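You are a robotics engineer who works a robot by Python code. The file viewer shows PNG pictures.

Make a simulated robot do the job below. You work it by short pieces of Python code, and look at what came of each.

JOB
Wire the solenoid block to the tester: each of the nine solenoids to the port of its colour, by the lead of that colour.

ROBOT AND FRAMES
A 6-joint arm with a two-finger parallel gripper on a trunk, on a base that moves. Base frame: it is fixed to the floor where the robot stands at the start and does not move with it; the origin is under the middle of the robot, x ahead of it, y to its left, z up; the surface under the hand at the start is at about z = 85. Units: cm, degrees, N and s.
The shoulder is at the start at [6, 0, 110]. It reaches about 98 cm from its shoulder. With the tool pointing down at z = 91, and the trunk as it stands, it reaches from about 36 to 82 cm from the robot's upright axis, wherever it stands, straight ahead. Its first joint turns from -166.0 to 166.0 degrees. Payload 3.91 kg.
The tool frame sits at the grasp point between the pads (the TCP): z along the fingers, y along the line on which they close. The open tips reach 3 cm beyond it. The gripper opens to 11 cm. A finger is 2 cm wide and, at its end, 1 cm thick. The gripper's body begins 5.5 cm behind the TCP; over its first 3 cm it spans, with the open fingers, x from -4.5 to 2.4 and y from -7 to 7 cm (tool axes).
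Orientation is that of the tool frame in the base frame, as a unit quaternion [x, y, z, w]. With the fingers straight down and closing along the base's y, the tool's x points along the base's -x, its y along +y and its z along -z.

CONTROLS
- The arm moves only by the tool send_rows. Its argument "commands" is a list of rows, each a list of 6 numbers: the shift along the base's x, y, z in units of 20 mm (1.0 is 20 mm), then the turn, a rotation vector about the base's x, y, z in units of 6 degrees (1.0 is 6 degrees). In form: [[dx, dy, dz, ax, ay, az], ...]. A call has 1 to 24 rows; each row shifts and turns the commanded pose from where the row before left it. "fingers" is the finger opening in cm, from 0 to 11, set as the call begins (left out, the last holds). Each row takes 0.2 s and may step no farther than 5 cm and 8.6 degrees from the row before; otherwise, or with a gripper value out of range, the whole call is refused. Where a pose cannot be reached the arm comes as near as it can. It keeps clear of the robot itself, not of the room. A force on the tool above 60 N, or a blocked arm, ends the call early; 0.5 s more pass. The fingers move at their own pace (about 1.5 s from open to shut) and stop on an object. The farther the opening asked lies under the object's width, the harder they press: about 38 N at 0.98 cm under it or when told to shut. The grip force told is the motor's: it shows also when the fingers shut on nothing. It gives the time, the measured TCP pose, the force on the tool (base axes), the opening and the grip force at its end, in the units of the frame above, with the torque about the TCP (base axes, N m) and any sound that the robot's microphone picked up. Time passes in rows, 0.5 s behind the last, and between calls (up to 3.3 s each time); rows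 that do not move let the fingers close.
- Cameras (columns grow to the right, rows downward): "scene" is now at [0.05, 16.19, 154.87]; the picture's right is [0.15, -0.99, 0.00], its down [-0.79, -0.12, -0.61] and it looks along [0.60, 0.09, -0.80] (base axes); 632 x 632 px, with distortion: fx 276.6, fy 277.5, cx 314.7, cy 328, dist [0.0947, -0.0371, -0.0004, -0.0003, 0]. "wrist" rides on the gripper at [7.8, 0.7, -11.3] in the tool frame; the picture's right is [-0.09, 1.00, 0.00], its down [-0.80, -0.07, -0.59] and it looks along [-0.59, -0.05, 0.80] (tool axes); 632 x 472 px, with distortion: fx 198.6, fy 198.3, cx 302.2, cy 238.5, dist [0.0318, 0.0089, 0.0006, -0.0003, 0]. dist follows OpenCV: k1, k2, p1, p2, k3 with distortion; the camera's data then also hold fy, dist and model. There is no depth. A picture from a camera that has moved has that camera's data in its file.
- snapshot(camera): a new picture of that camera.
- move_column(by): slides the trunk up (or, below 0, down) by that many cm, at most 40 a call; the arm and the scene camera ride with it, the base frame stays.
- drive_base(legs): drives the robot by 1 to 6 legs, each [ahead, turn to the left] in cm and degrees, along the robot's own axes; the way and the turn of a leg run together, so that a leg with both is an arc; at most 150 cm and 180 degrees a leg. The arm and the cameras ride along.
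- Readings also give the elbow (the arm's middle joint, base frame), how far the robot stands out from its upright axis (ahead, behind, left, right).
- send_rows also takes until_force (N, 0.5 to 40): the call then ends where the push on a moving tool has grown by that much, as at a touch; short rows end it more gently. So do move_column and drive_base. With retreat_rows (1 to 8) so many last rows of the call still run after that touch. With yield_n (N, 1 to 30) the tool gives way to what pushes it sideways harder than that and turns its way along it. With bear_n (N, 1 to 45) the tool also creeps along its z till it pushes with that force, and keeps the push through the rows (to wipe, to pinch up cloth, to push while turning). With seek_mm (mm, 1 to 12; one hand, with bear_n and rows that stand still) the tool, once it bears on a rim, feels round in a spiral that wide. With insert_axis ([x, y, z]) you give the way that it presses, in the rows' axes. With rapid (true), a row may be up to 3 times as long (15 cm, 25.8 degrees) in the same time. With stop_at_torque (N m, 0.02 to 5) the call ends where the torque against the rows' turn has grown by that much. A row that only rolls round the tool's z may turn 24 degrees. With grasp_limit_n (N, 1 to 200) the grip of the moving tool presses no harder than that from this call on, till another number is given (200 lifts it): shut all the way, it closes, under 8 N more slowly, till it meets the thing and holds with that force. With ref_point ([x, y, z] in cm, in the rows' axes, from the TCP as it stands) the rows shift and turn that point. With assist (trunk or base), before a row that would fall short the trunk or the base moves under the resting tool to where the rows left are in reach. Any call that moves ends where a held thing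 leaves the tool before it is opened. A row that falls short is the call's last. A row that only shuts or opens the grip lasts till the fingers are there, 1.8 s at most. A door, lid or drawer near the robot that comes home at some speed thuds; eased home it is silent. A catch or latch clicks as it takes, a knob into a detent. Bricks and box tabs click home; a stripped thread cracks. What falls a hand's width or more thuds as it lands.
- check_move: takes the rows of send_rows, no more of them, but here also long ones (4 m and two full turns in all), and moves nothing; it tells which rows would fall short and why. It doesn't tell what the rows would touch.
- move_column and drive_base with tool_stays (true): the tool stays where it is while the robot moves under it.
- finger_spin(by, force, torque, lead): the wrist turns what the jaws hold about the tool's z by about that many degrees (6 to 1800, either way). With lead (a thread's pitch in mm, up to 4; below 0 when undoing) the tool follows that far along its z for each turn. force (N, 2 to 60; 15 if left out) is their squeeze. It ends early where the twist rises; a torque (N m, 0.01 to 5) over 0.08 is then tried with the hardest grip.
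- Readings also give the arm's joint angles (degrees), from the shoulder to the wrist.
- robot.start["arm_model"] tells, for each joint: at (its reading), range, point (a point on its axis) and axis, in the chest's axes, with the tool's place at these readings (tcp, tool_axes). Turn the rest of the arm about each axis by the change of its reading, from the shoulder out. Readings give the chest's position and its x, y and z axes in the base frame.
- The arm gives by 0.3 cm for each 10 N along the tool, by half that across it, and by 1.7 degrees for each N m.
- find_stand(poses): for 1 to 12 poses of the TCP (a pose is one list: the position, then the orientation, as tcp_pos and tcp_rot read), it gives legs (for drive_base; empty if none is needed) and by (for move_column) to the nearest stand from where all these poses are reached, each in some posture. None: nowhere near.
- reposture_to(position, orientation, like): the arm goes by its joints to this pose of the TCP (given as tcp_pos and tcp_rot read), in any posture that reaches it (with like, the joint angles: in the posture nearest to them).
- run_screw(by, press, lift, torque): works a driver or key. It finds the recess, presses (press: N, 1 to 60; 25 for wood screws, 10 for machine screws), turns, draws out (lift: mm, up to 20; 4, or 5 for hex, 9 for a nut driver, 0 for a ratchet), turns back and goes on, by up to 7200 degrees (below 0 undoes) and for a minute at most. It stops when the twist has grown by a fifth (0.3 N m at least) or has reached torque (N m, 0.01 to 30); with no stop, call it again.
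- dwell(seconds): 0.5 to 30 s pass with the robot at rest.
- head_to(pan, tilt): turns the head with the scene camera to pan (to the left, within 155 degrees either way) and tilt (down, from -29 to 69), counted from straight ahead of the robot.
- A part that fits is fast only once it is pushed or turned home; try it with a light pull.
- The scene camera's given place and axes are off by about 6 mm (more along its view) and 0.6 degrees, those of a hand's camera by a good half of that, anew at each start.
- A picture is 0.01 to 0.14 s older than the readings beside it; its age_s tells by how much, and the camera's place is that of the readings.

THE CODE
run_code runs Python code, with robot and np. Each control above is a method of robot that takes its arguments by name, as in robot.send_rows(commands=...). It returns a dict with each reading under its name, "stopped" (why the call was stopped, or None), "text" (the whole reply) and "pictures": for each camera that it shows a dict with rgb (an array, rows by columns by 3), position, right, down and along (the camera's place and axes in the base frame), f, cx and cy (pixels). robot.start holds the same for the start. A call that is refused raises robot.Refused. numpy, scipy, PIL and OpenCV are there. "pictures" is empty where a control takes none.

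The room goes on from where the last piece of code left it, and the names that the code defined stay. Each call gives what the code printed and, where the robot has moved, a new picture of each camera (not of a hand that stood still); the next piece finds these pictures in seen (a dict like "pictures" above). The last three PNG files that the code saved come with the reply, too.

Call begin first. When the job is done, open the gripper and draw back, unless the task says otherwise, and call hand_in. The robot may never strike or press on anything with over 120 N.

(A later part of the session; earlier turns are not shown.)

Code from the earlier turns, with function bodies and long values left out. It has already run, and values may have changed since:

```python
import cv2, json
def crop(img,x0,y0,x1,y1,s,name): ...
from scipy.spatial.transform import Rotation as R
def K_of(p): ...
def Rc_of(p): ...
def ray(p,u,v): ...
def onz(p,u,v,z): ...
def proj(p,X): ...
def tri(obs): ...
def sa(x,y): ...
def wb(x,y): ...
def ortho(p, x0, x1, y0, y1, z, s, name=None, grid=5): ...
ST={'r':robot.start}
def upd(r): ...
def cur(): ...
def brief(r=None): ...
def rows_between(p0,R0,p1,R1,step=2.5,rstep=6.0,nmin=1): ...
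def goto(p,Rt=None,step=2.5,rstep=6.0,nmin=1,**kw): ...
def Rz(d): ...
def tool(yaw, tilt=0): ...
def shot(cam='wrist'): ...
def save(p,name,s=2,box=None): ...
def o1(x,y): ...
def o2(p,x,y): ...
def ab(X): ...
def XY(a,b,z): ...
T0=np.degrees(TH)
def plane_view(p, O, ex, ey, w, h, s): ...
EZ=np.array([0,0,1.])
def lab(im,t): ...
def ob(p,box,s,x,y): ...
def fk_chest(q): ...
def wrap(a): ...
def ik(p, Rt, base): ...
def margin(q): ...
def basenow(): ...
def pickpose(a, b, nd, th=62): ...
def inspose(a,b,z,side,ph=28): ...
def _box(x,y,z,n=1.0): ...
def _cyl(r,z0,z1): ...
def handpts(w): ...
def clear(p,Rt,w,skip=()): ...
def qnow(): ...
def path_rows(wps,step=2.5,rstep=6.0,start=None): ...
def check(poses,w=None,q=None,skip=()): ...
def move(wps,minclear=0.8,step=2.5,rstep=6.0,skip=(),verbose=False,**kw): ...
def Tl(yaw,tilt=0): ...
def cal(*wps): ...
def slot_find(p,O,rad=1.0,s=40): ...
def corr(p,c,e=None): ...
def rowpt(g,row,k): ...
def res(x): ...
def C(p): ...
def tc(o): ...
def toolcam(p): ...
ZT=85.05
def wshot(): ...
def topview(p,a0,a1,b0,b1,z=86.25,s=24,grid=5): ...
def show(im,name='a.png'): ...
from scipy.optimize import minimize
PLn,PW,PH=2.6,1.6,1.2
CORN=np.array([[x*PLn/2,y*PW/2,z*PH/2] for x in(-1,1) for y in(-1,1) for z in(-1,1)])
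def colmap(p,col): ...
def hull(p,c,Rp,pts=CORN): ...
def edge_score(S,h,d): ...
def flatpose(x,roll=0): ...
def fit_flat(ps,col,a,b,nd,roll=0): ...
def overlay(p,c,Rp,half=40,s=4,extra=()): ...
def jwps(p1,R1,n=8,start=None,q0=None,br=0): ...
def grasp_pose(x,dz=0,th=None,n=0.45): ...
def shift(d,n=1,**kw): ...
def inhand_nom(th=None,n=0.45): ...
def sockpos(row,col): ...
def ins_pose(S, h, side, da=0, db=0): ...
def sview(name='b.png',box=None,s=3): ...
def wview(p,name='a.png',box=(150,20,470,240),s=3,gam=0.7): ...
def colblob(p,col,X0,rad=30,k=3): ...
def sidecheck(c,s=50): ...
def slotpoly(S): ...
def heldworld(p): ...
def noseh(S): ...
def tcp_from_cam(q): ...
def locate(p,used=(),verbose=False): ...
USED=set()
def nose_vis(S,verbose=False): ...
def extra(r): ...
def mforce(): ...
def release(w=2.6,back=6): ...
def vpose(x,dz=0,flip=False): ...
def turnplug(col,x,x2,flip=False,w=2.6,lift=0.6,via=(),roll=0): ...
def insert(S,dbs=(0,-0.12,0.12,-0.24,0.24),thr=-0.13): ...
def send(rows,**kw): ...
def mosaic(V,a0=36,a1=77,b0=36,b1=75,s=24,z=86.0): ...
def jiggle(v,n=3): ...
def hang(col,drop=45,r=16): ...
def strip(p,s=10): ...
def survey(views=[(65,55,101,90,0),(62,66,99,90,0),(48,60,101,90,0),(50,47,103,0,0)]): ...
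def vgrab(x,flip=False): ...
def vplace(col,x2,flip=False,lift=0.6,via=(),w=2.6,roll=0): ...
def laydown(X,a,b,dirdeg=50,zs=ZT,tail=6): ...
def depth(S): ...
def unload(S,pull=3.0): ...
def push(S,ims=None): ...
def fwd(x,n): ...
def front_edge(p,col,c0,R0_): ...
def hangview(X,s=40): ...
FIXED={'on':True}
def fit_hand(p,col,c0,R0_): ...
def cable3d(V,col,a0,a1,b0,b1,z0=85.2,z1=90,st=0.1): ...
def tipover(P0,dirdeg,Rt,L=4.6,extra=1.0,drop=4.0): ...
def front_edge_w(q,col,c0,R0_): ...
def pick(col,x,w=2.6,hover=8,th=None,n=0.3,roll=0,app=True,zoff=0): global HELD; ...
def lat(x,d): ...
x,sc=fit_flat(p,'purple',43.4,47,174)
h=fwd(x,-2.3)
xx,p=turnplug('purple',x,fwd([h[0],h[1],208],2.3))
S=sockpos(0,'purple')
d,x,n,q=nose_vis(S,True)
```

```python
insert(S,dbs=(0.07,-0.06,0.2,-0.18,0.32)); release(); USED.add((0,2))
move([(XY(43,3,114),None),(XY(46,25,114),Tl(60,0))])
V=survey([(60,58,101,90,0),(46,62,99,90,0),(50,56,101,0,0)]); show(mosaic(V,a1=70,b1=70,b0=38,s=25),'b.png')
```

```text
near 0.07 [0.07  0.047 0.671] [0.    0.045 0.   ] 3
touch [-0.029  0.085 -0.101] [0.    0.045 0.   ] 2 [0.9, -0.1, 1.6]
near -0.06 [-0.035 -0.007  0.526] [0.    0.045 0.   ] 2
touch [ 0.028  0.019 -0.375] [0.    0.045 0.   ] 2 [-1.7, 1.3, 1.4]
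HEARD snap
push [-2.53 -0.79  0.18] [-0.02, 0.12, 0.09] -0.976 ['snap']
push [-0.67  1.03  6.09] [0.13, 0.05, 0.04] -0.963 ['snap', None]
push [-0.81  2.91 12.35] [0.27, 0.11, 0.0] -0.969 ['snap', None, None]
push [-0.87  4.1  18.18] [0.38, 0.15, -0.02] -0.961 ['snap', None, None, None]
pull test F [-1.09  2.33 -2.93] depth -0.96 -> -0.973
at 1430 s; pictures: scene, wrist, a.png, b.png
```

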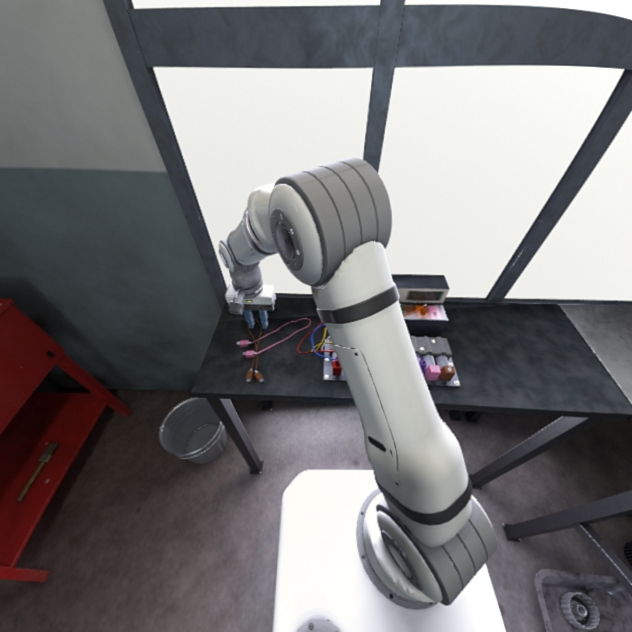

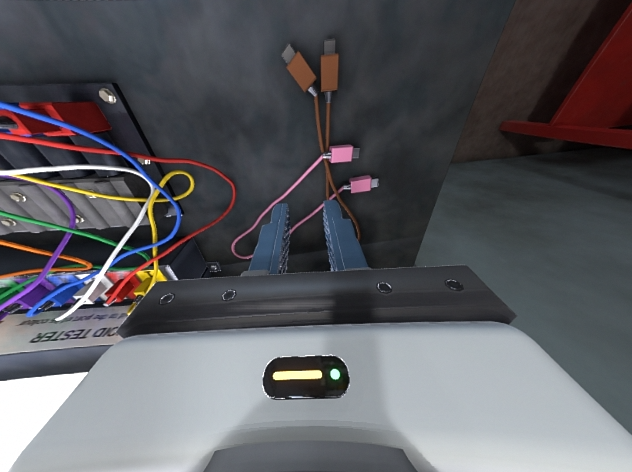

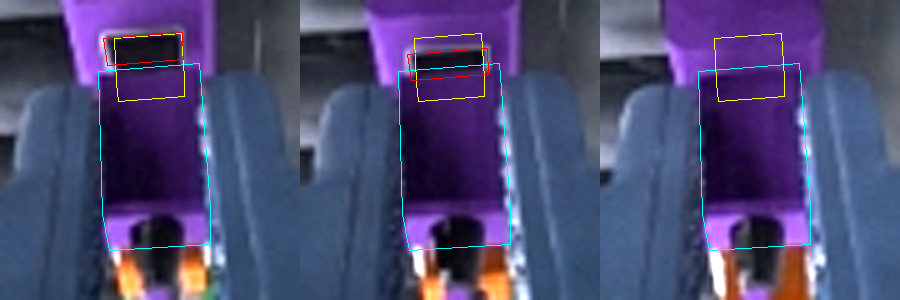

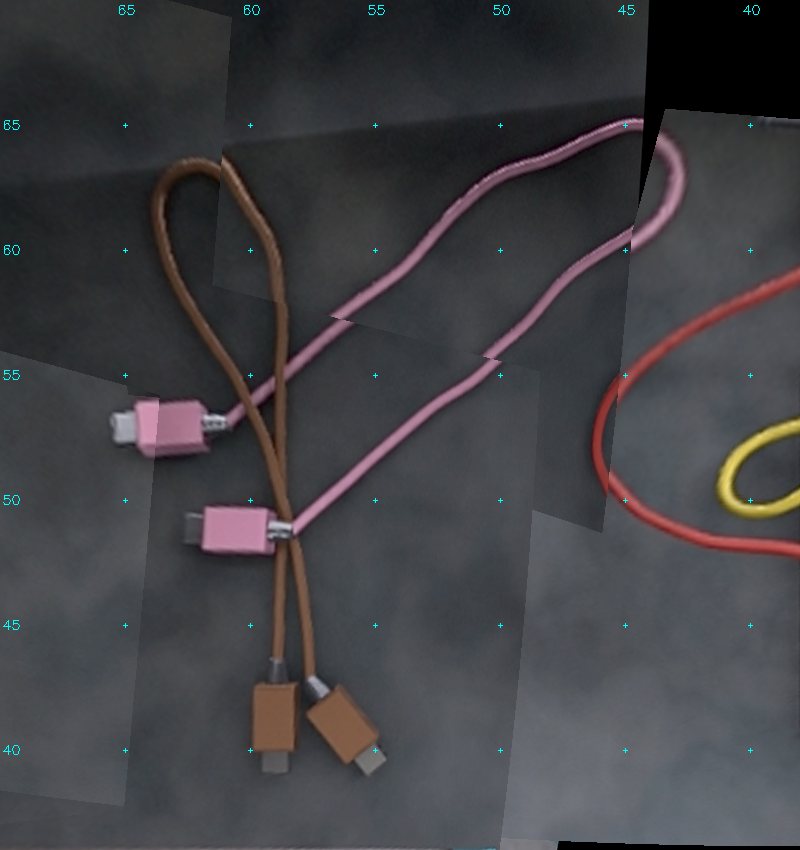

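```python
x,sc=fit_flat([V[1],V[2]],'pink',48.8,60.6,88); print(x,sc)
move([(XY(49,60,99),Tl(-90,0))])
xx,p=turnplug('pink',x,np.array([42.8,48.3,205]),lift=1.5,via=[vpose([46,54,150],1.5)])
show(overlay(p,*flatpose(xx),half=60),'b.png')
```

```text
[48.918 60.536 89.182] 0.6057888567447662
refit [48.809 60.07  87.672] 0.5396442413330078
width 1.49
now [ 42.837  48.247 194.248] 0.5726593732833862
at 1449 s; pictures: scene, wrist, b.png
```

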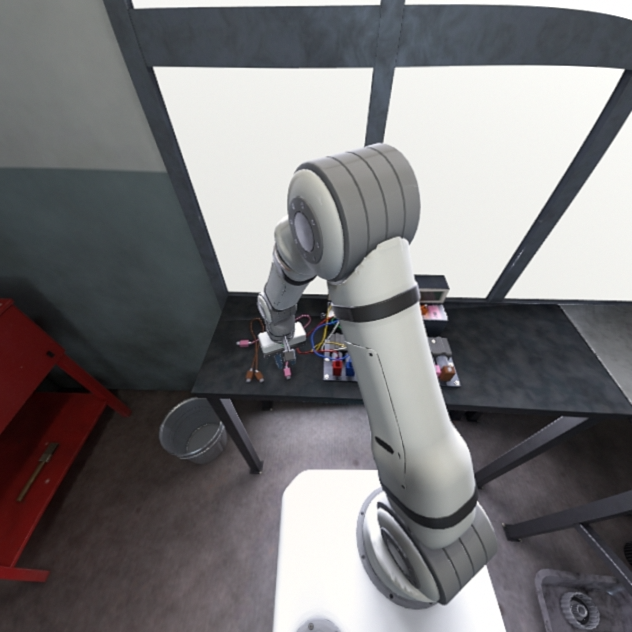

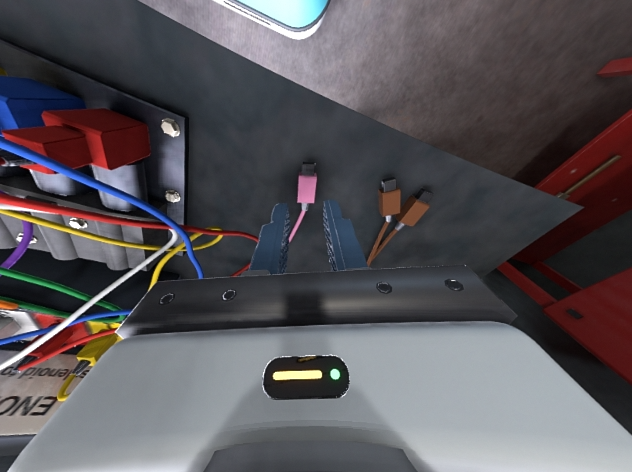

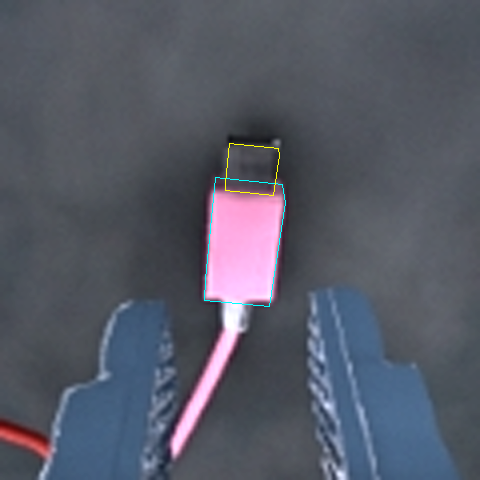

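```python
move([(XY(43,50,101),None)])
pick('pink',xx,n=0.35)
move([(XY(45,54,101),Tl(15,-42))],step=1.2,verbose=True)
move(jwps(XY(55,55,112),Tl(90,10),n=10),step=1.2,rstep=5,verbose=True); p1_=wshot()
move([(XY(56,53,125),None)],step=1.0); p2_=wshot()
move([(XY(55,51,137),None)],step=1.0); p3_=wshot(); brief()
show(np.hstack([wview(q,None,(220,30,390,210),3) for q in (p1_,p2_,p3_)]),'c.png')
```

```text
{'ok': True, 'margin': 9, 'jump': 3, 'clear': (7.73, 'wrist', 'wall'), 'q': array([-25.,  58.,  77.,  13., 106.,  10.])}
refit [ 42.759  48.022 196.176] 0.61 0.0
refit [ 42.756  48.192 195.975] 0.61 0.0
dz at touch -0.09 True
width 1.5
in hand (array([0.02 , 0.045, 0.   ]), np.float64(0.49380681316313757)) width 1.5
{'ok': True, 'margin': 13, 'jump': 2, 'clear': (4.01, 'fing', 'table'), 'q': array([-30.,  46.,  81.,  12.,  94.,  15.])}
{'ok': True, 'margin': 23, 'jump': 4, 'clear': (11.7, 'wrist', 'wall'), 'q': array([-27.,  28.,  86.,  10.,  61., -64.])}
t 1476.7 pos [43.65, 60.55, 137.07] rot [0.771, -0.631, -0.068, -0.059] F [0.1, 0.1, -0.8] M [-0.02, 0.0, 0.03] w 1.5 g 37.8 q [-23.4, 24.4, 0.0, 52.0, 9.1, 98.5, -61.7] stop None {}
at 1477 s; pictures: scene, wrist, a.png, c.png
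```

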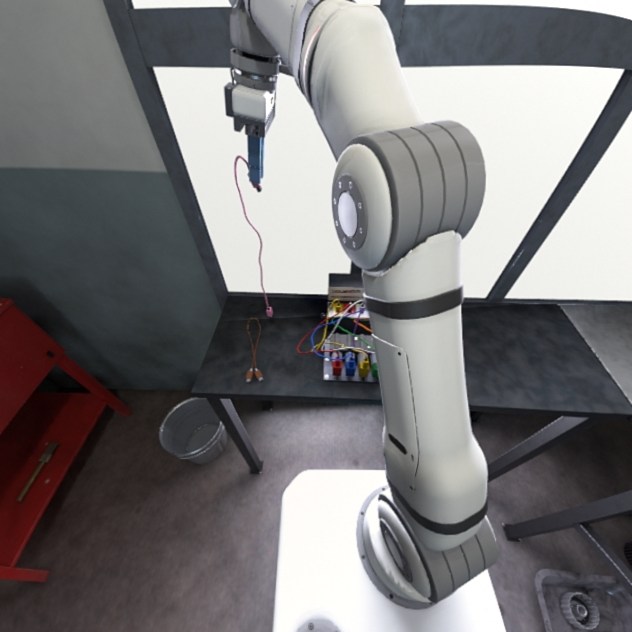

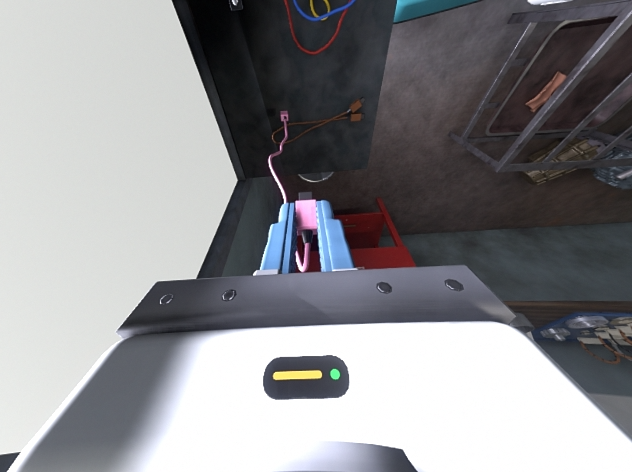

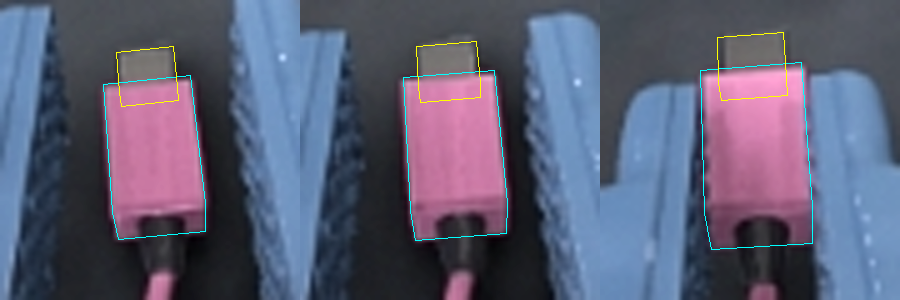

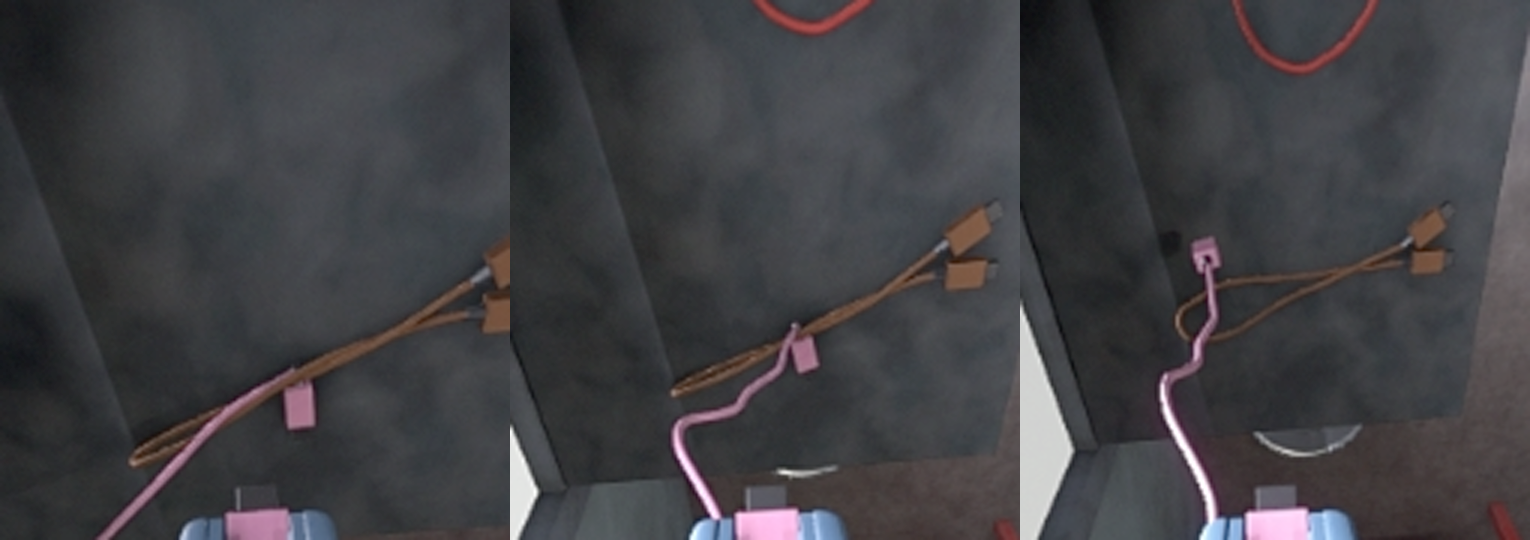

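```python
move([(XY(46,47,141),Tl(90,12)),(XY(36,36,141),Tl(90,12))],step=0.9,verbose=True)
move([(XY(35,0,141),Tl(80,8)),(XY(42,-12,140),Tl(70,5))],step=0.9,rstep=2,verbose=True); upd(robot.dwell(seconds=3))
p=wshot(); c=shot('scene'); show(np.hstack([wview(p,None,(220,40,400,260),3),wview(c,None,(420,200,600,420),3)]))
```

```text
{'ok': True, 'margin': 17, 'jump': 2, 'clear': (15.62, 'body', 'wall'), 'q': array([-14., -11.,  89.,  12.,  98., -71.])}
{'ok': True, 'margin': 7, 'jump': 2, 'clear': (27.43, 'body', 'wall'), 'q': array([  48.,   19.,   56.,    5.,  108., -114.])}
at 1504 s; pictures: scene, wrist, a.png
```

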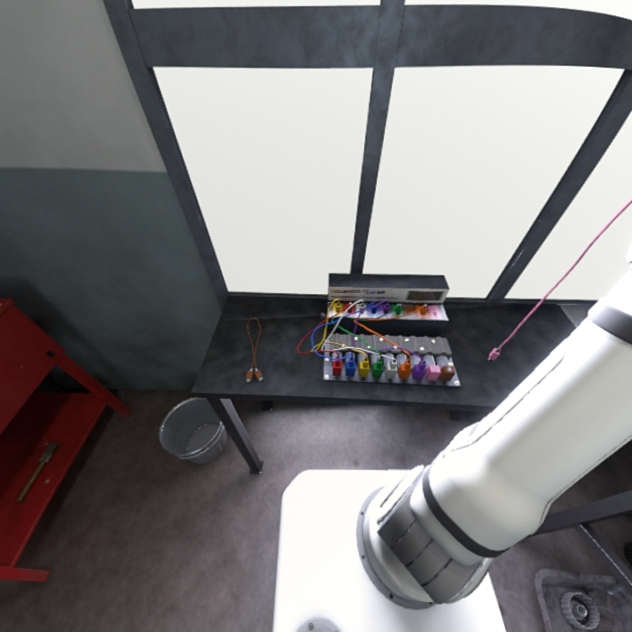

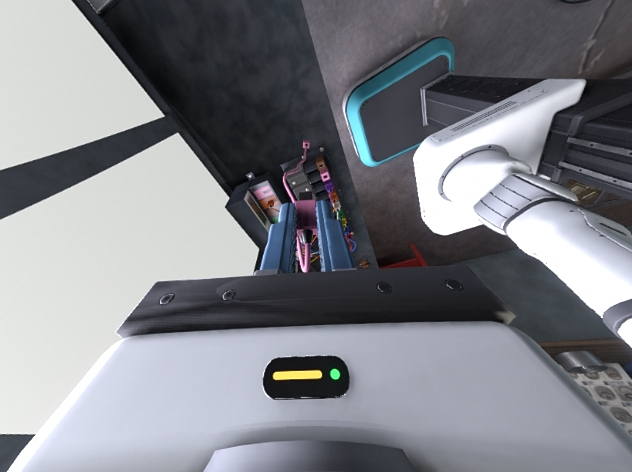

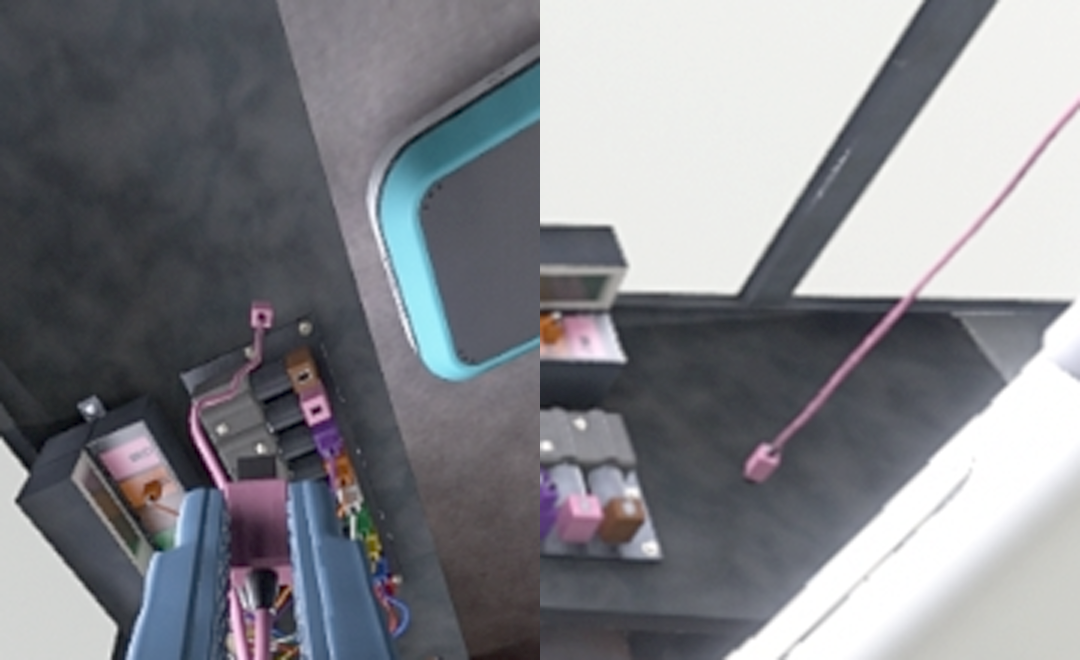

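```python
X,e=tri([ob(p,(220,40),3,261,315),ob(c,(420,200),3,762-540,463)]); print(ab(X),ab(X-cur()[0]),e)
assert abs(ab(X-cur()[0])[2]+42)<3.5
laydown(X,46,-7,-70,tail=8)
S=sockpos(1,'pink')
move([(XY(56,-20,110),Tl(80,15)),ins_pose(S,10,-1,db=-6,da=-1),ins_pose(S,6,-1),ins_pose(S,1.1,-1)],step=1.2,rstep=3,verbose=True)
FIXED['on']=False; d,x,n,q=nose_vis(S,True); print(d,x,n,ST['r']['wrist_force']); FIXED['on']=True
show(overlay(q,*heldworld(q),half=40,s=5,extra=[slotpoly(S)]),'c.png'); sview(s=4,box=(370,260,600,420));
```

```text
[44.479 -5.509 97.988] [  2.418   6.395 -41.862] [0.39775744642442096, 0.3977574464244114]
{'ok': True, 'margin': 26, 'jump': 1, 'clear': (1.79, 'fing', 'panel'), 'q': array([  31.,   48.,   77.,   26.,   71., -130.])}
[(0, 0), (0, 1), (1, 0)] [-0.017  0.027  0.02   0.043  0.014 -0.015] 0.0483849060732382
[0.085 0.042 1.125] [0.02  0.045 0.   ] 3 [0.3, -0.7, -0.8]
at 1526 s; pictures: scene, wrist, c.png, b.png
```

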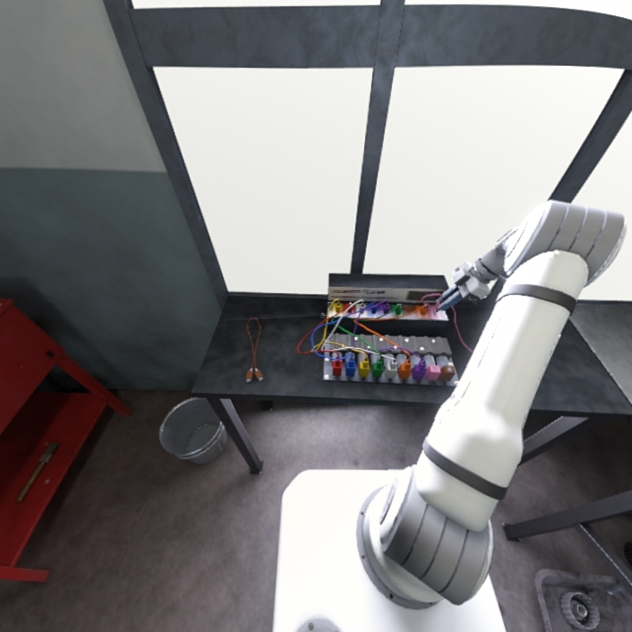

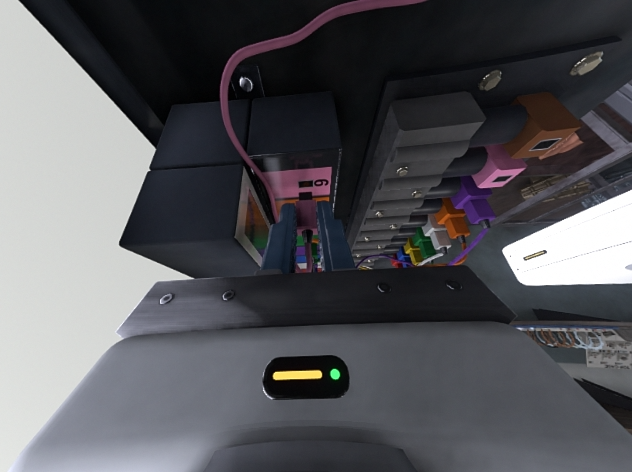

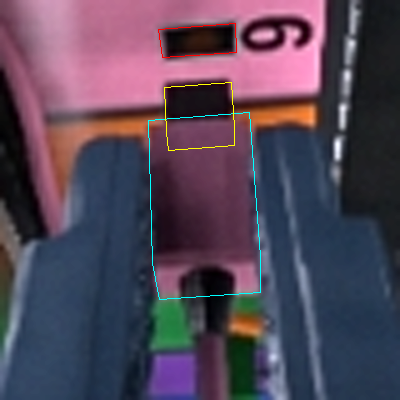

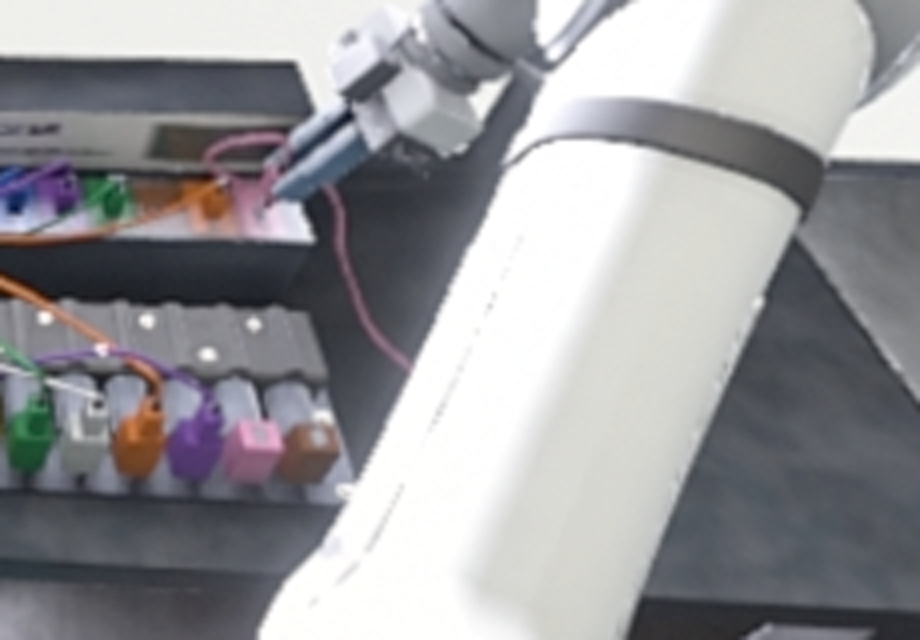

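```python
insert(S,dbs=(0.04,-0.08,0.17,-0.2,0.3)); release(); USED.add((1,0))
move([(XY(58,-6,110),None),(XY(48,-10,108),Tl(0,0)),(XY(50,-10,100),Tl(0,0))],verbose=True); p=wshot()
show(topview(p,34,60,-24,6,s=22),'b.png')
```

```text
near 0.04 [-0.011  0.031  0.511] [0.    0.045 0.   ] 2
touch [-0.042  0.035 -0.395] [0.    0.045 0.   ] 2 [-0.9, 0.3, -0.8]
HEARD snap
push [ 1.96  1.38 13.16] [0.28, -0.02, -0.02] -0.947 ['snap']
push [-0.2   1.28 19.96] [0.34, 0.06, 0.02] -0.952 ['snap', None]
pull test F [ 2.4   0.52 -3.79] depth -0.953 -> -1.004
{'ok': True, 'margin': 28, 'jump': 7, 'clear': (5.25, 'fing', 'panel'), 'q': array([ 39.,  32.,  98.,  -0.,  49., -36.])}
at 1554 s; pictures: scene, wrist, a.png, b.png
```

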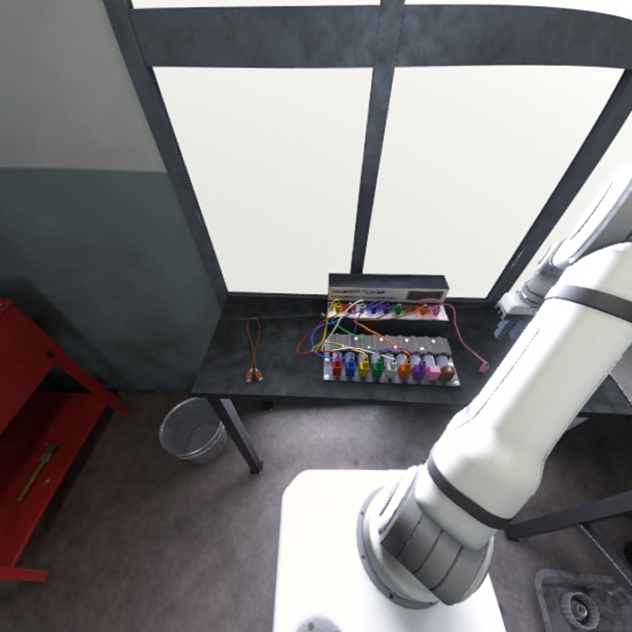

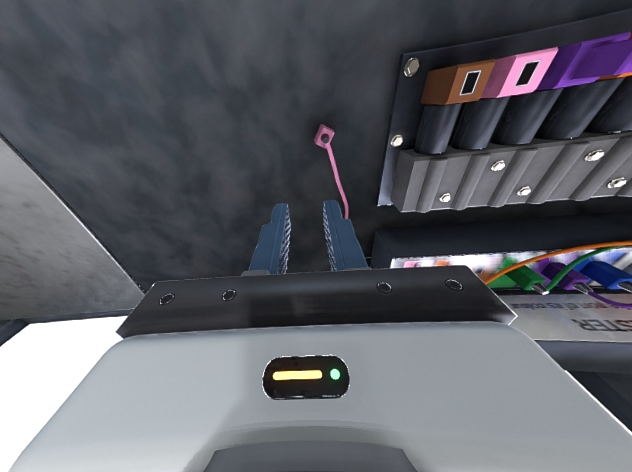

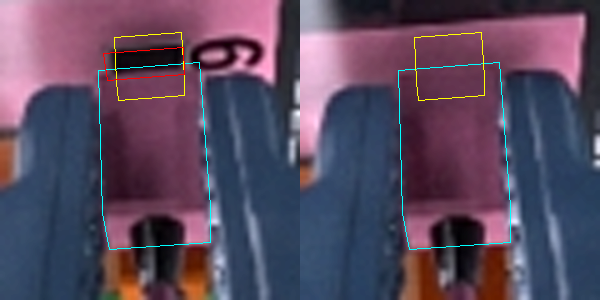

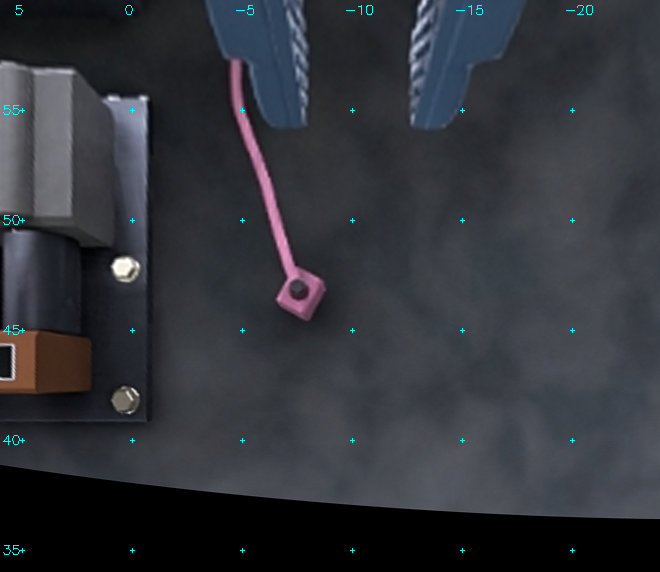

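```python
import inspect
brief()
p=wshot(); show(p['rgb'],'w.png')
s=shot('scene'); show(s['rgb'],'s.png')
```

```text
t 1553.6 pos [51.1, 0.16, 99.72] rot [-0.101, 0.995, 0.003, -0.004] F [0.8, -0.7, 0.1] M [0.0, 0.0, 0.0] w 2.6 g 0.0 q [39.3, 32.8, 0.0, 97.9, 0.1, 49.7, -36.3] stop None {}
at 1554 s; pictures: w.png, s.png
```

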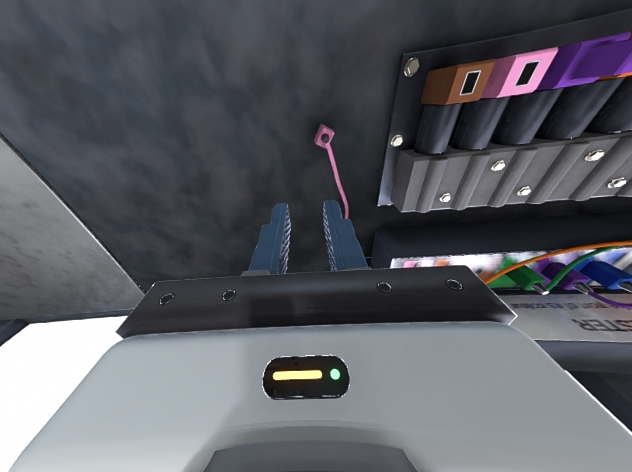

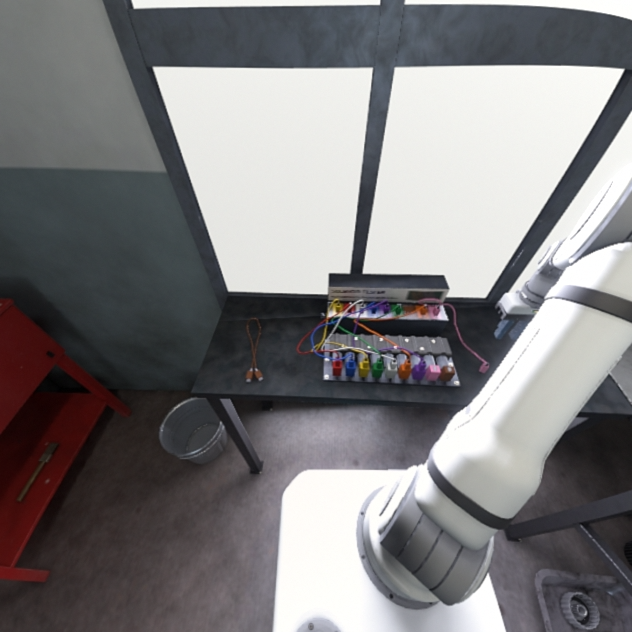

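```python
V=[]
move([(XY(50,-8,95),Tl(0,0))]); V.append(wshot())
move([(XY(46,-12,96),Tl(-40,0))]); V.append(wshot())
move([(XY(49,-12,95),Tl(40,0))]); V.append(wshot())
ims=[]
for p in V:
    u,v=proj(p,XY(46.5,-7.7,87))[0].astype(int); print(u,v)
    u=int(np.clip(u,60,570)); v=int(np.clip(v,60,410))
    ims.append(wview(p,None,(u-60,v-60,u+60,v+60),4))
show(np.hstack(ims)); print(PW,PH,CORN)
```

```text
306 146
339 155
356 190
1.6 1.2 [[-1.3 -0.8 -0.6]
 [-1.3 -0.8  0.6]
 [-1.3  0.8 -0.6]
 [-1.3  0.8  0.6]
 [ 1.3 -0.8 -0.6]
 [ 1.3 -0.8  0.6]
 [ 1.3  0.8 -0.6]
 [ 1.3  0.8  0.6]]
at 1560 s; pictures: scene, wrist, a.png
```

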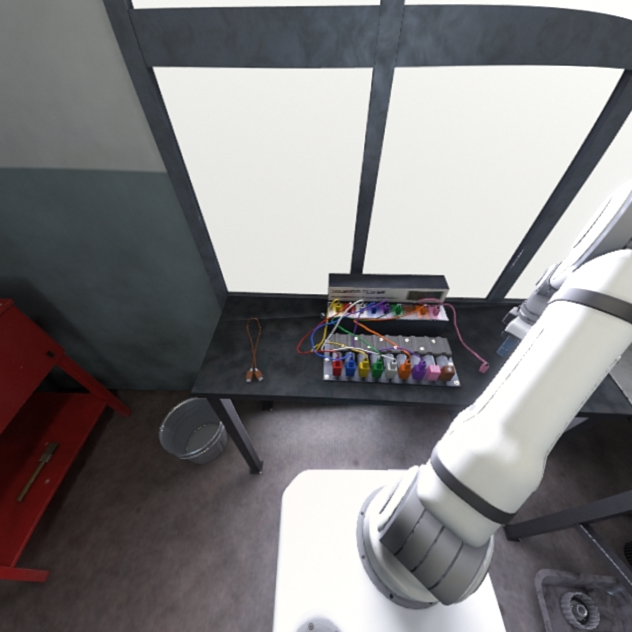

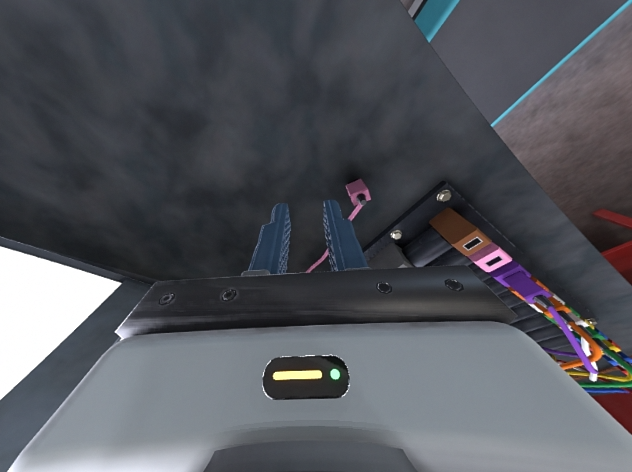

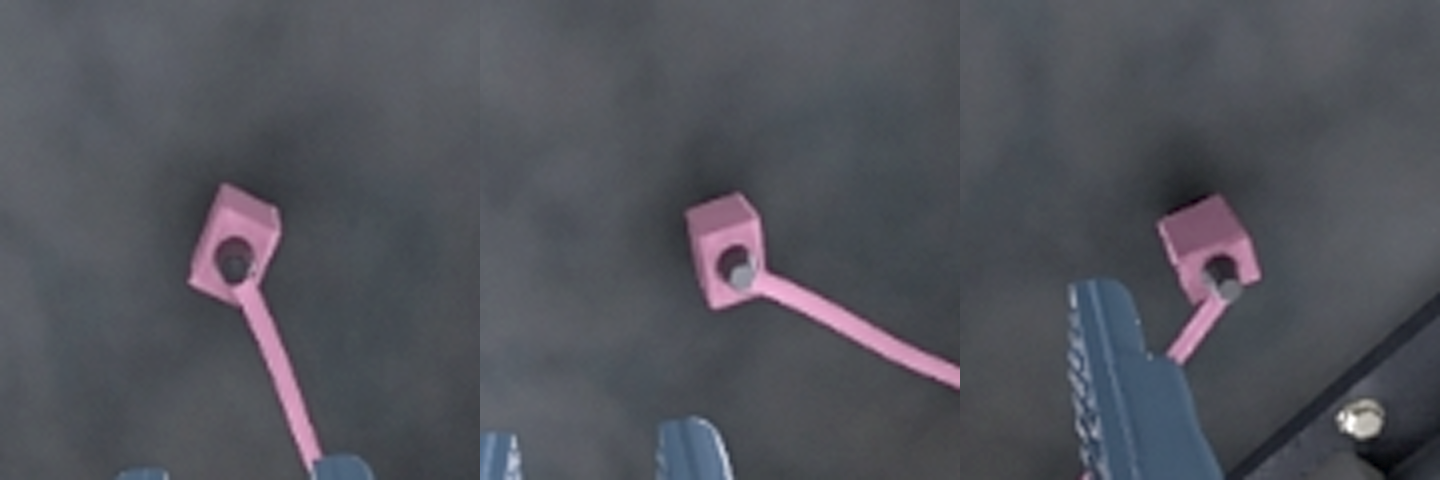

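```python
def standpose(x):
    # a,b,lean direction (plug z), pitch about y, roll about z ; nose tip on table
    z=Rz(T0+x[2]).apply([1,0,0]); xx=-EZ; Rp=R.from_matrix(np.stack([xx,np.cross(z,xx),z],1))*R.from_euler('yz',[x[3],x[4]],degrees=True)
    c=XY(x[0],x[1],ZT+2.17+x[5]); return c,Rp
def fit_stand(ps,col,x0,free=(0,1,2,3,4,5)):
    Ss=[]
    for p in ps:
        S=colmap(p,col); u,v=proj(p,standpose(x0)[0])[0].astype(int); ref=np.percentile(S[max(v-6,0):v+7,max(u-6,0):u+7],70)
        Ss.append(np.clip(S/(0.5*ref+1e-3),0,1))
    x=np.array(x0,float); free=list(free); sc=np.array([.2,.2,8,6,6,.15])[free]
    for sg,d in((2.5,3),(1.2,1.8),(.6,1.2),(.6,1.2)):
        Sb=[cv2.GaussianBlur(S,(0,0),sg) for S in Ss]
        def f(y):
            z=x.copy(); z[free]=y
            return -np.mean([edge_score(S,hull(p,*standpose(z)),d) for S,p in zip(Sb,ps)])
        o=minimize(f,x[free],method='Nelder-Mead',options=dict(initial_simplex=x[free]+np.vstack([np.zeros(len(free)),np.diag(sc)]),xatol=.005,fatol=1e-4)); x[free]=o.x
    return x,-o.fun
xs,sc=fit_stand(V,'pink',[46.5,-7.7,-118,0,0,0]); print(xs,sc)
xs0,sc=fit_stand(V,'pink',[46.5,-7.7,-118,0,0,0],free=(0,1,2)); print(xs0,sc)
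show(np.vstack([np.hstack([overlay(p,*standpose(x),half=30,s=7) for p in V]) for x in (xs,xs0)]))
```

```text
[  46.42    -7.833 -121.467   -3.41    -0.413    0.439] 0.6097214221954346
[  46.508   -7.776 -124.114    0.       0.       0.   ] 0.5063570042451223
at 1560 s; pictures: a.png
```

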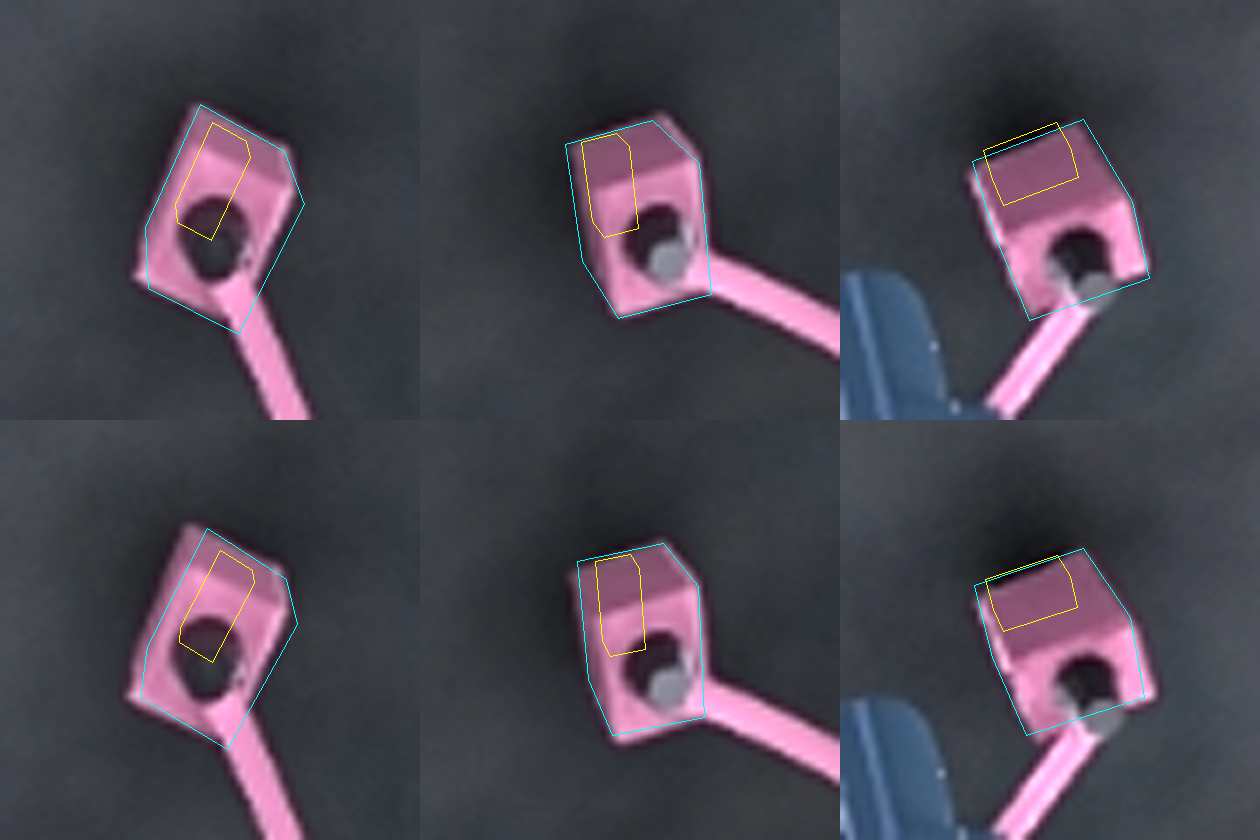

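```python
def lookpose(X,yaw,tilt,D,ang):
    # camera at distance D from X, ray ang deg from vertical toward yaw
    Rt=Tl(yaw,tilt); d=Rz(T0+yaw).apply([np.sin(np.radians(ang)),0,-np.cos(np.radians(ang))])
    return X-d*D-Rt.apply([7.8,0.7,-11.3]),Rt
Xp=XY(46.45,-7.8,87.4)
for yaw in (-31,59,0):
    for tilt,D,ang in ((35,19,50),(30,19,47)):
        P,Rt=lookpose(Xp,yaw,tilt,D,ang); print(yaw,tilt,ab(P),ab(P+Rt.apply([0,0,3])),check([(P,Rt)]))
```

```text
-31 35 [44.646 -7.533 94.83 ] [46.121 -8.419 92.373] {'ok': False, 'margin': 14, 'jump': 92, 'clear': (6.8, 'fing', 'table'), 'q': array([ 43.,  25., 133., -21., -14.,  13.])}
-31 30 [44.812 -7.632 94.472] [46.097 -8.405 91.874] {'ok': False, 'margin': 17, 'jump': 108, 'clear': (6.37, 'fing', 'table'), 'q': array([ 42.,  26., 130., -37.,  -7.,  30.])}
59 35 [46.183 -9.604 94.83 ] [47.069 -8.129 92.373] {'ok': False, 'margin': 35, 'jump': 58, 'clear': (6.8, 'fing', 'table'), 'q': array([  54.,   40.,  101.,   39.,   59., -137.])}
59 30 [46.282 -9.438 94.472] [47.055 -8.153 91.874] {'ok': False, 'margin': 39, 'jump': 55, 'clear': (6.37, 'fing', 'table'), 'q': array([  52.,   39.,  103.,   36.,   55., -133.])}
0 35 [44.766 -8.5   94.83 ] [46.487 -8.5   92.373] {'ok': False, 'margin': 21, 'jump': 89, 'clear': (6.8, 'fing', 'table'), 'q': array([  52.,   28.,  126.,   89.,   25., -132.])}
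0 30 [44.959 -8.5   94.472] [46.459 -8.5   91.874] {'ok': False, 'margin': 23, 'jump': 76, 'clear': (6.37, 'fing', 'table'), 'q': array([  50.,   28.,  124.,   76.,   22., -117.])}
at 1560 s; pictures: none, as the robot has not moved
```

```python
V2=[]
P,Rt=lookpose(Xp,59,35,19,52); move(jwps(P,Rt,n=6),verbose=True); V2.append(wshot())
P,Rt=lookpose(Xp,-5,35,19,52); move(jwps(P+EZ*1,Rt,n=8)+[(P,Rt)],verbose=True); V2.append(wshot())
xs,sc=fit_stand(V+V2,'pink',xs); print(xs,sc)
show(np.hstack([overlay(p,*standpose(xs),half=25,s=6) for p in V+V2]))
```

```text
{'ok': True, 'margin': 35, 'jump': 5, 'clear': (6.12, 'fing', 'table'), 'q': array([  54.,   41.,  101.,   39.,   58., -137.])}
{'ok': True, 'margin': 19, 'jump': 4, 'clear': (6.28, 'fing', 'table'), 'q': array([  51.,   28.,  128.,   99.,   23., -137.])}
[  46.416   -7.798 -125.598   -3.024    0.591    0.152] 0.5729773998260498
at 1566 s; pictures: scene, wrist, a.png
```

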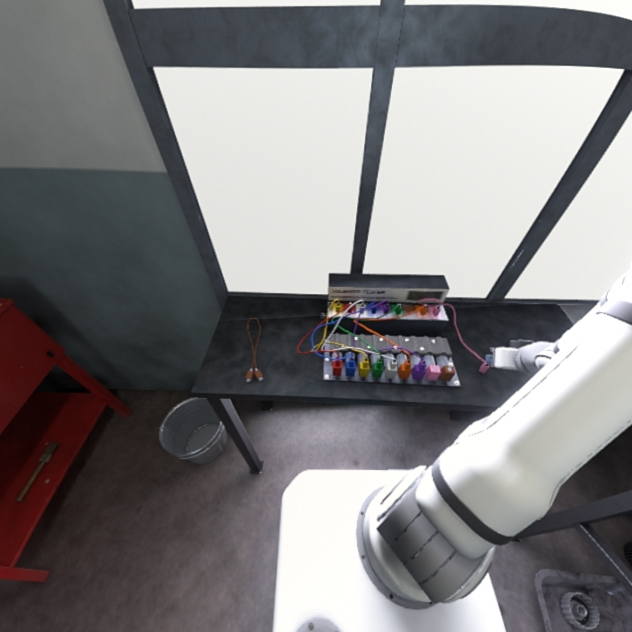

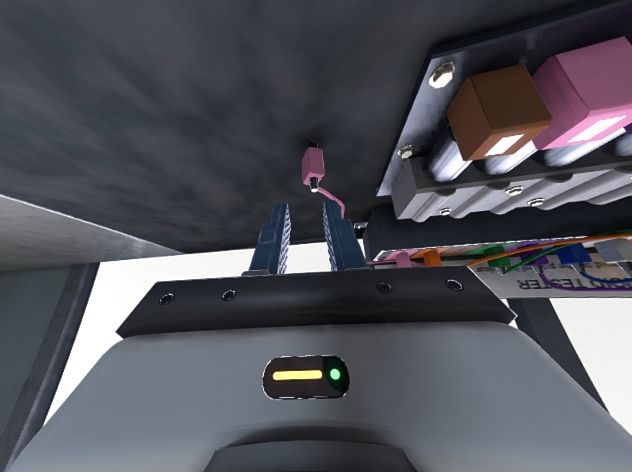

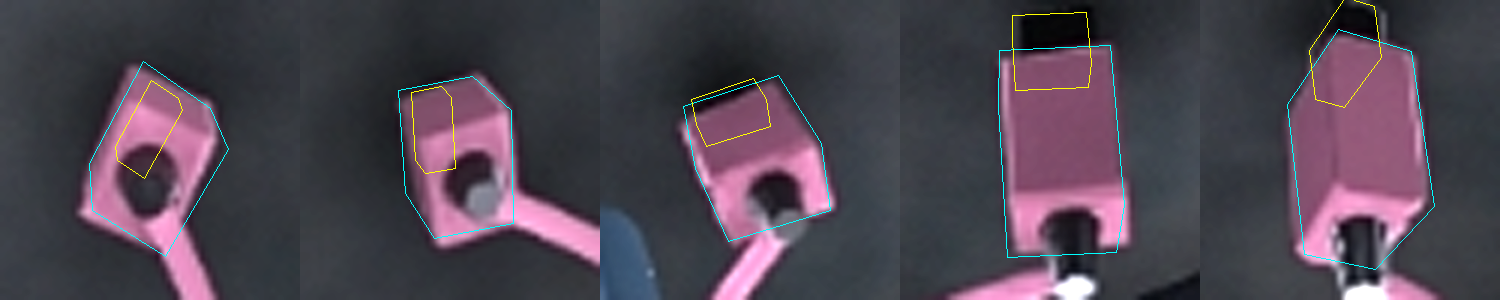

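```python
def fit_stand2(ps,col,x0):
    Ss=[]
    for p in ps:
        S=colmap(p,col); u,v=proj(p,standpose(x0)[0])[0].astype(int); ref=np.percentile(S[max(v-6,0):v+7,max(u-6,0):u+7],60)
        Ss.append(cv2.GaussianBlur(np.clip(S/(0.6*ref+1e-3),0,1),(0,0),0.7))
    n=len(ps)
    def f(y):
        pose=standpose(y[:6]); o=y[6:].reshape(n,2)
        return -np.mean([edge_score(S,hull(p,*pose)+o[i],1.2) for i,(S,p) in enumerate(zip(Ss,ps))])+0.01*np.mean(o**2)
    o=minimize(f,np.r_[x0,np.zeros(2*n)],method='Powell',options=dict(xtol=1e-2,ftol=1e-4,direc=np.diag(np.r_[.05,.05,2,2,2,.05,np.ones(2*n)*.3])))
    return o.x[:6],o.x[6:].reshape(n,2),-o.fun
res=[]
for pit in (-10,0,8):
    for yw in (-115,-124):
        x,o,sc=fit_stand2(V+V2,'pink',[46.42,-7.8,yw,pit,0,0.15]); print(x,round(sc,3)); res.append((sc,x,o))
sc,xs,o=max(res,key=lambda t:t[0]); print(o)
show(np.hstack([overlay(p,*standpose(xs),half=25,s=6) for p in V+V2]))
```

```text
[  46.326   -7.824 -123.89    -2.397    0.504    0.369] 0.626
[  46.341   -7.818 -123.509   -2.368    0.784    0.391] 0.625
[  46.313   -7.828 -123.791   -2.298    0.575    0.395] 0.626
[  46.328   -7.824 -123.286   -2.532    0.781    0.393] 0.626
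[  46.337   -7.82  -123.798   -2.367    0.559    0.382] 0.626
[  46.357   -7.809 -123.526   -2.597    0.61     0.374] 0.625
[[-0.508  0.742]
 [ 1.521  0.653]
 [-1.127  0.808]
 [-0.453 -1.903]
 [ 0.045 -1.511]]
at 1566 s; pictures: a.png
```

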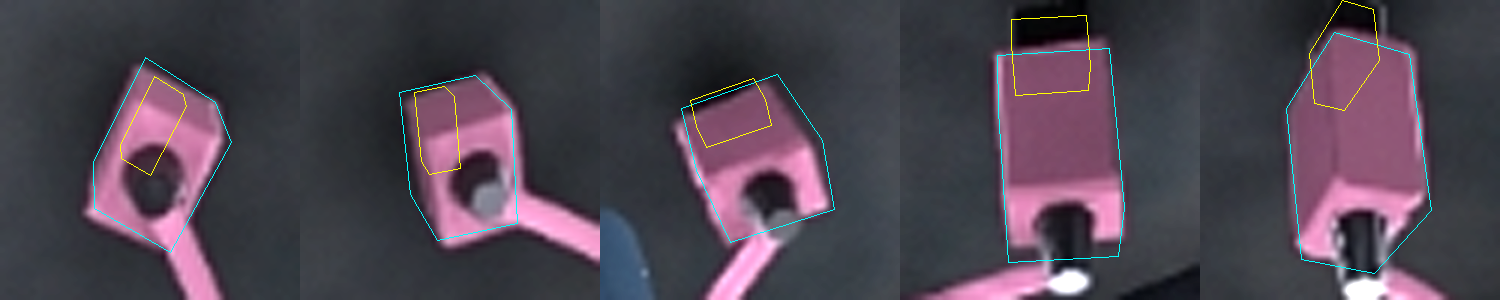

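```python
c0,Rh=inhand_nom(None,0.35); print(c0,Rh.as_matrix())
xs=np.array([46.42,-7.8,-122.5,0,0,0.0])
def sgrasp(x,back=0):
    c,Rp=standpose(x); Rt=Rp*Rh.inv(); return c-Rt.apply(c0)-Rt.apply([0,0,back]),Rt
FIXED['on']=False
move(jwps(*sgrasp(xs,6),n=8),verbose=True,fingers=3.2)
move([sgrasp(xs,3.0)],step=1); p1=wshot()
move([sgrasp(xs,1.8)],step=0.6); p2=wshot()
x2,sc=fit_stand([p1,p2],'pink',xs,free=(0,1,2,4)); print(x2,sc)
show(np.hstack([overlay(p,*standpose(x),half=35,s=5) for p in (p1,p2) for x in (xs,x2)]))
```

```text
[-0.458  0.     2.847] [[ 0.469 -0.     0.883]
 [-0.    -1.    -0.   ]
 [ 0.883 -0.    -0.469]]
{'ok': True, 'margin': 19, 'jump': 5, 'clear': (6.31, 'fing', 'table'), 'q': array([  55.,   38.,  103.,   33.,   54., -133.])}
[  46.661   -7.571 -112.481    0.      -1.503    0.   ] 0.6960826218128204
at 1572 s; pictures: scene, wrist, a.png
```

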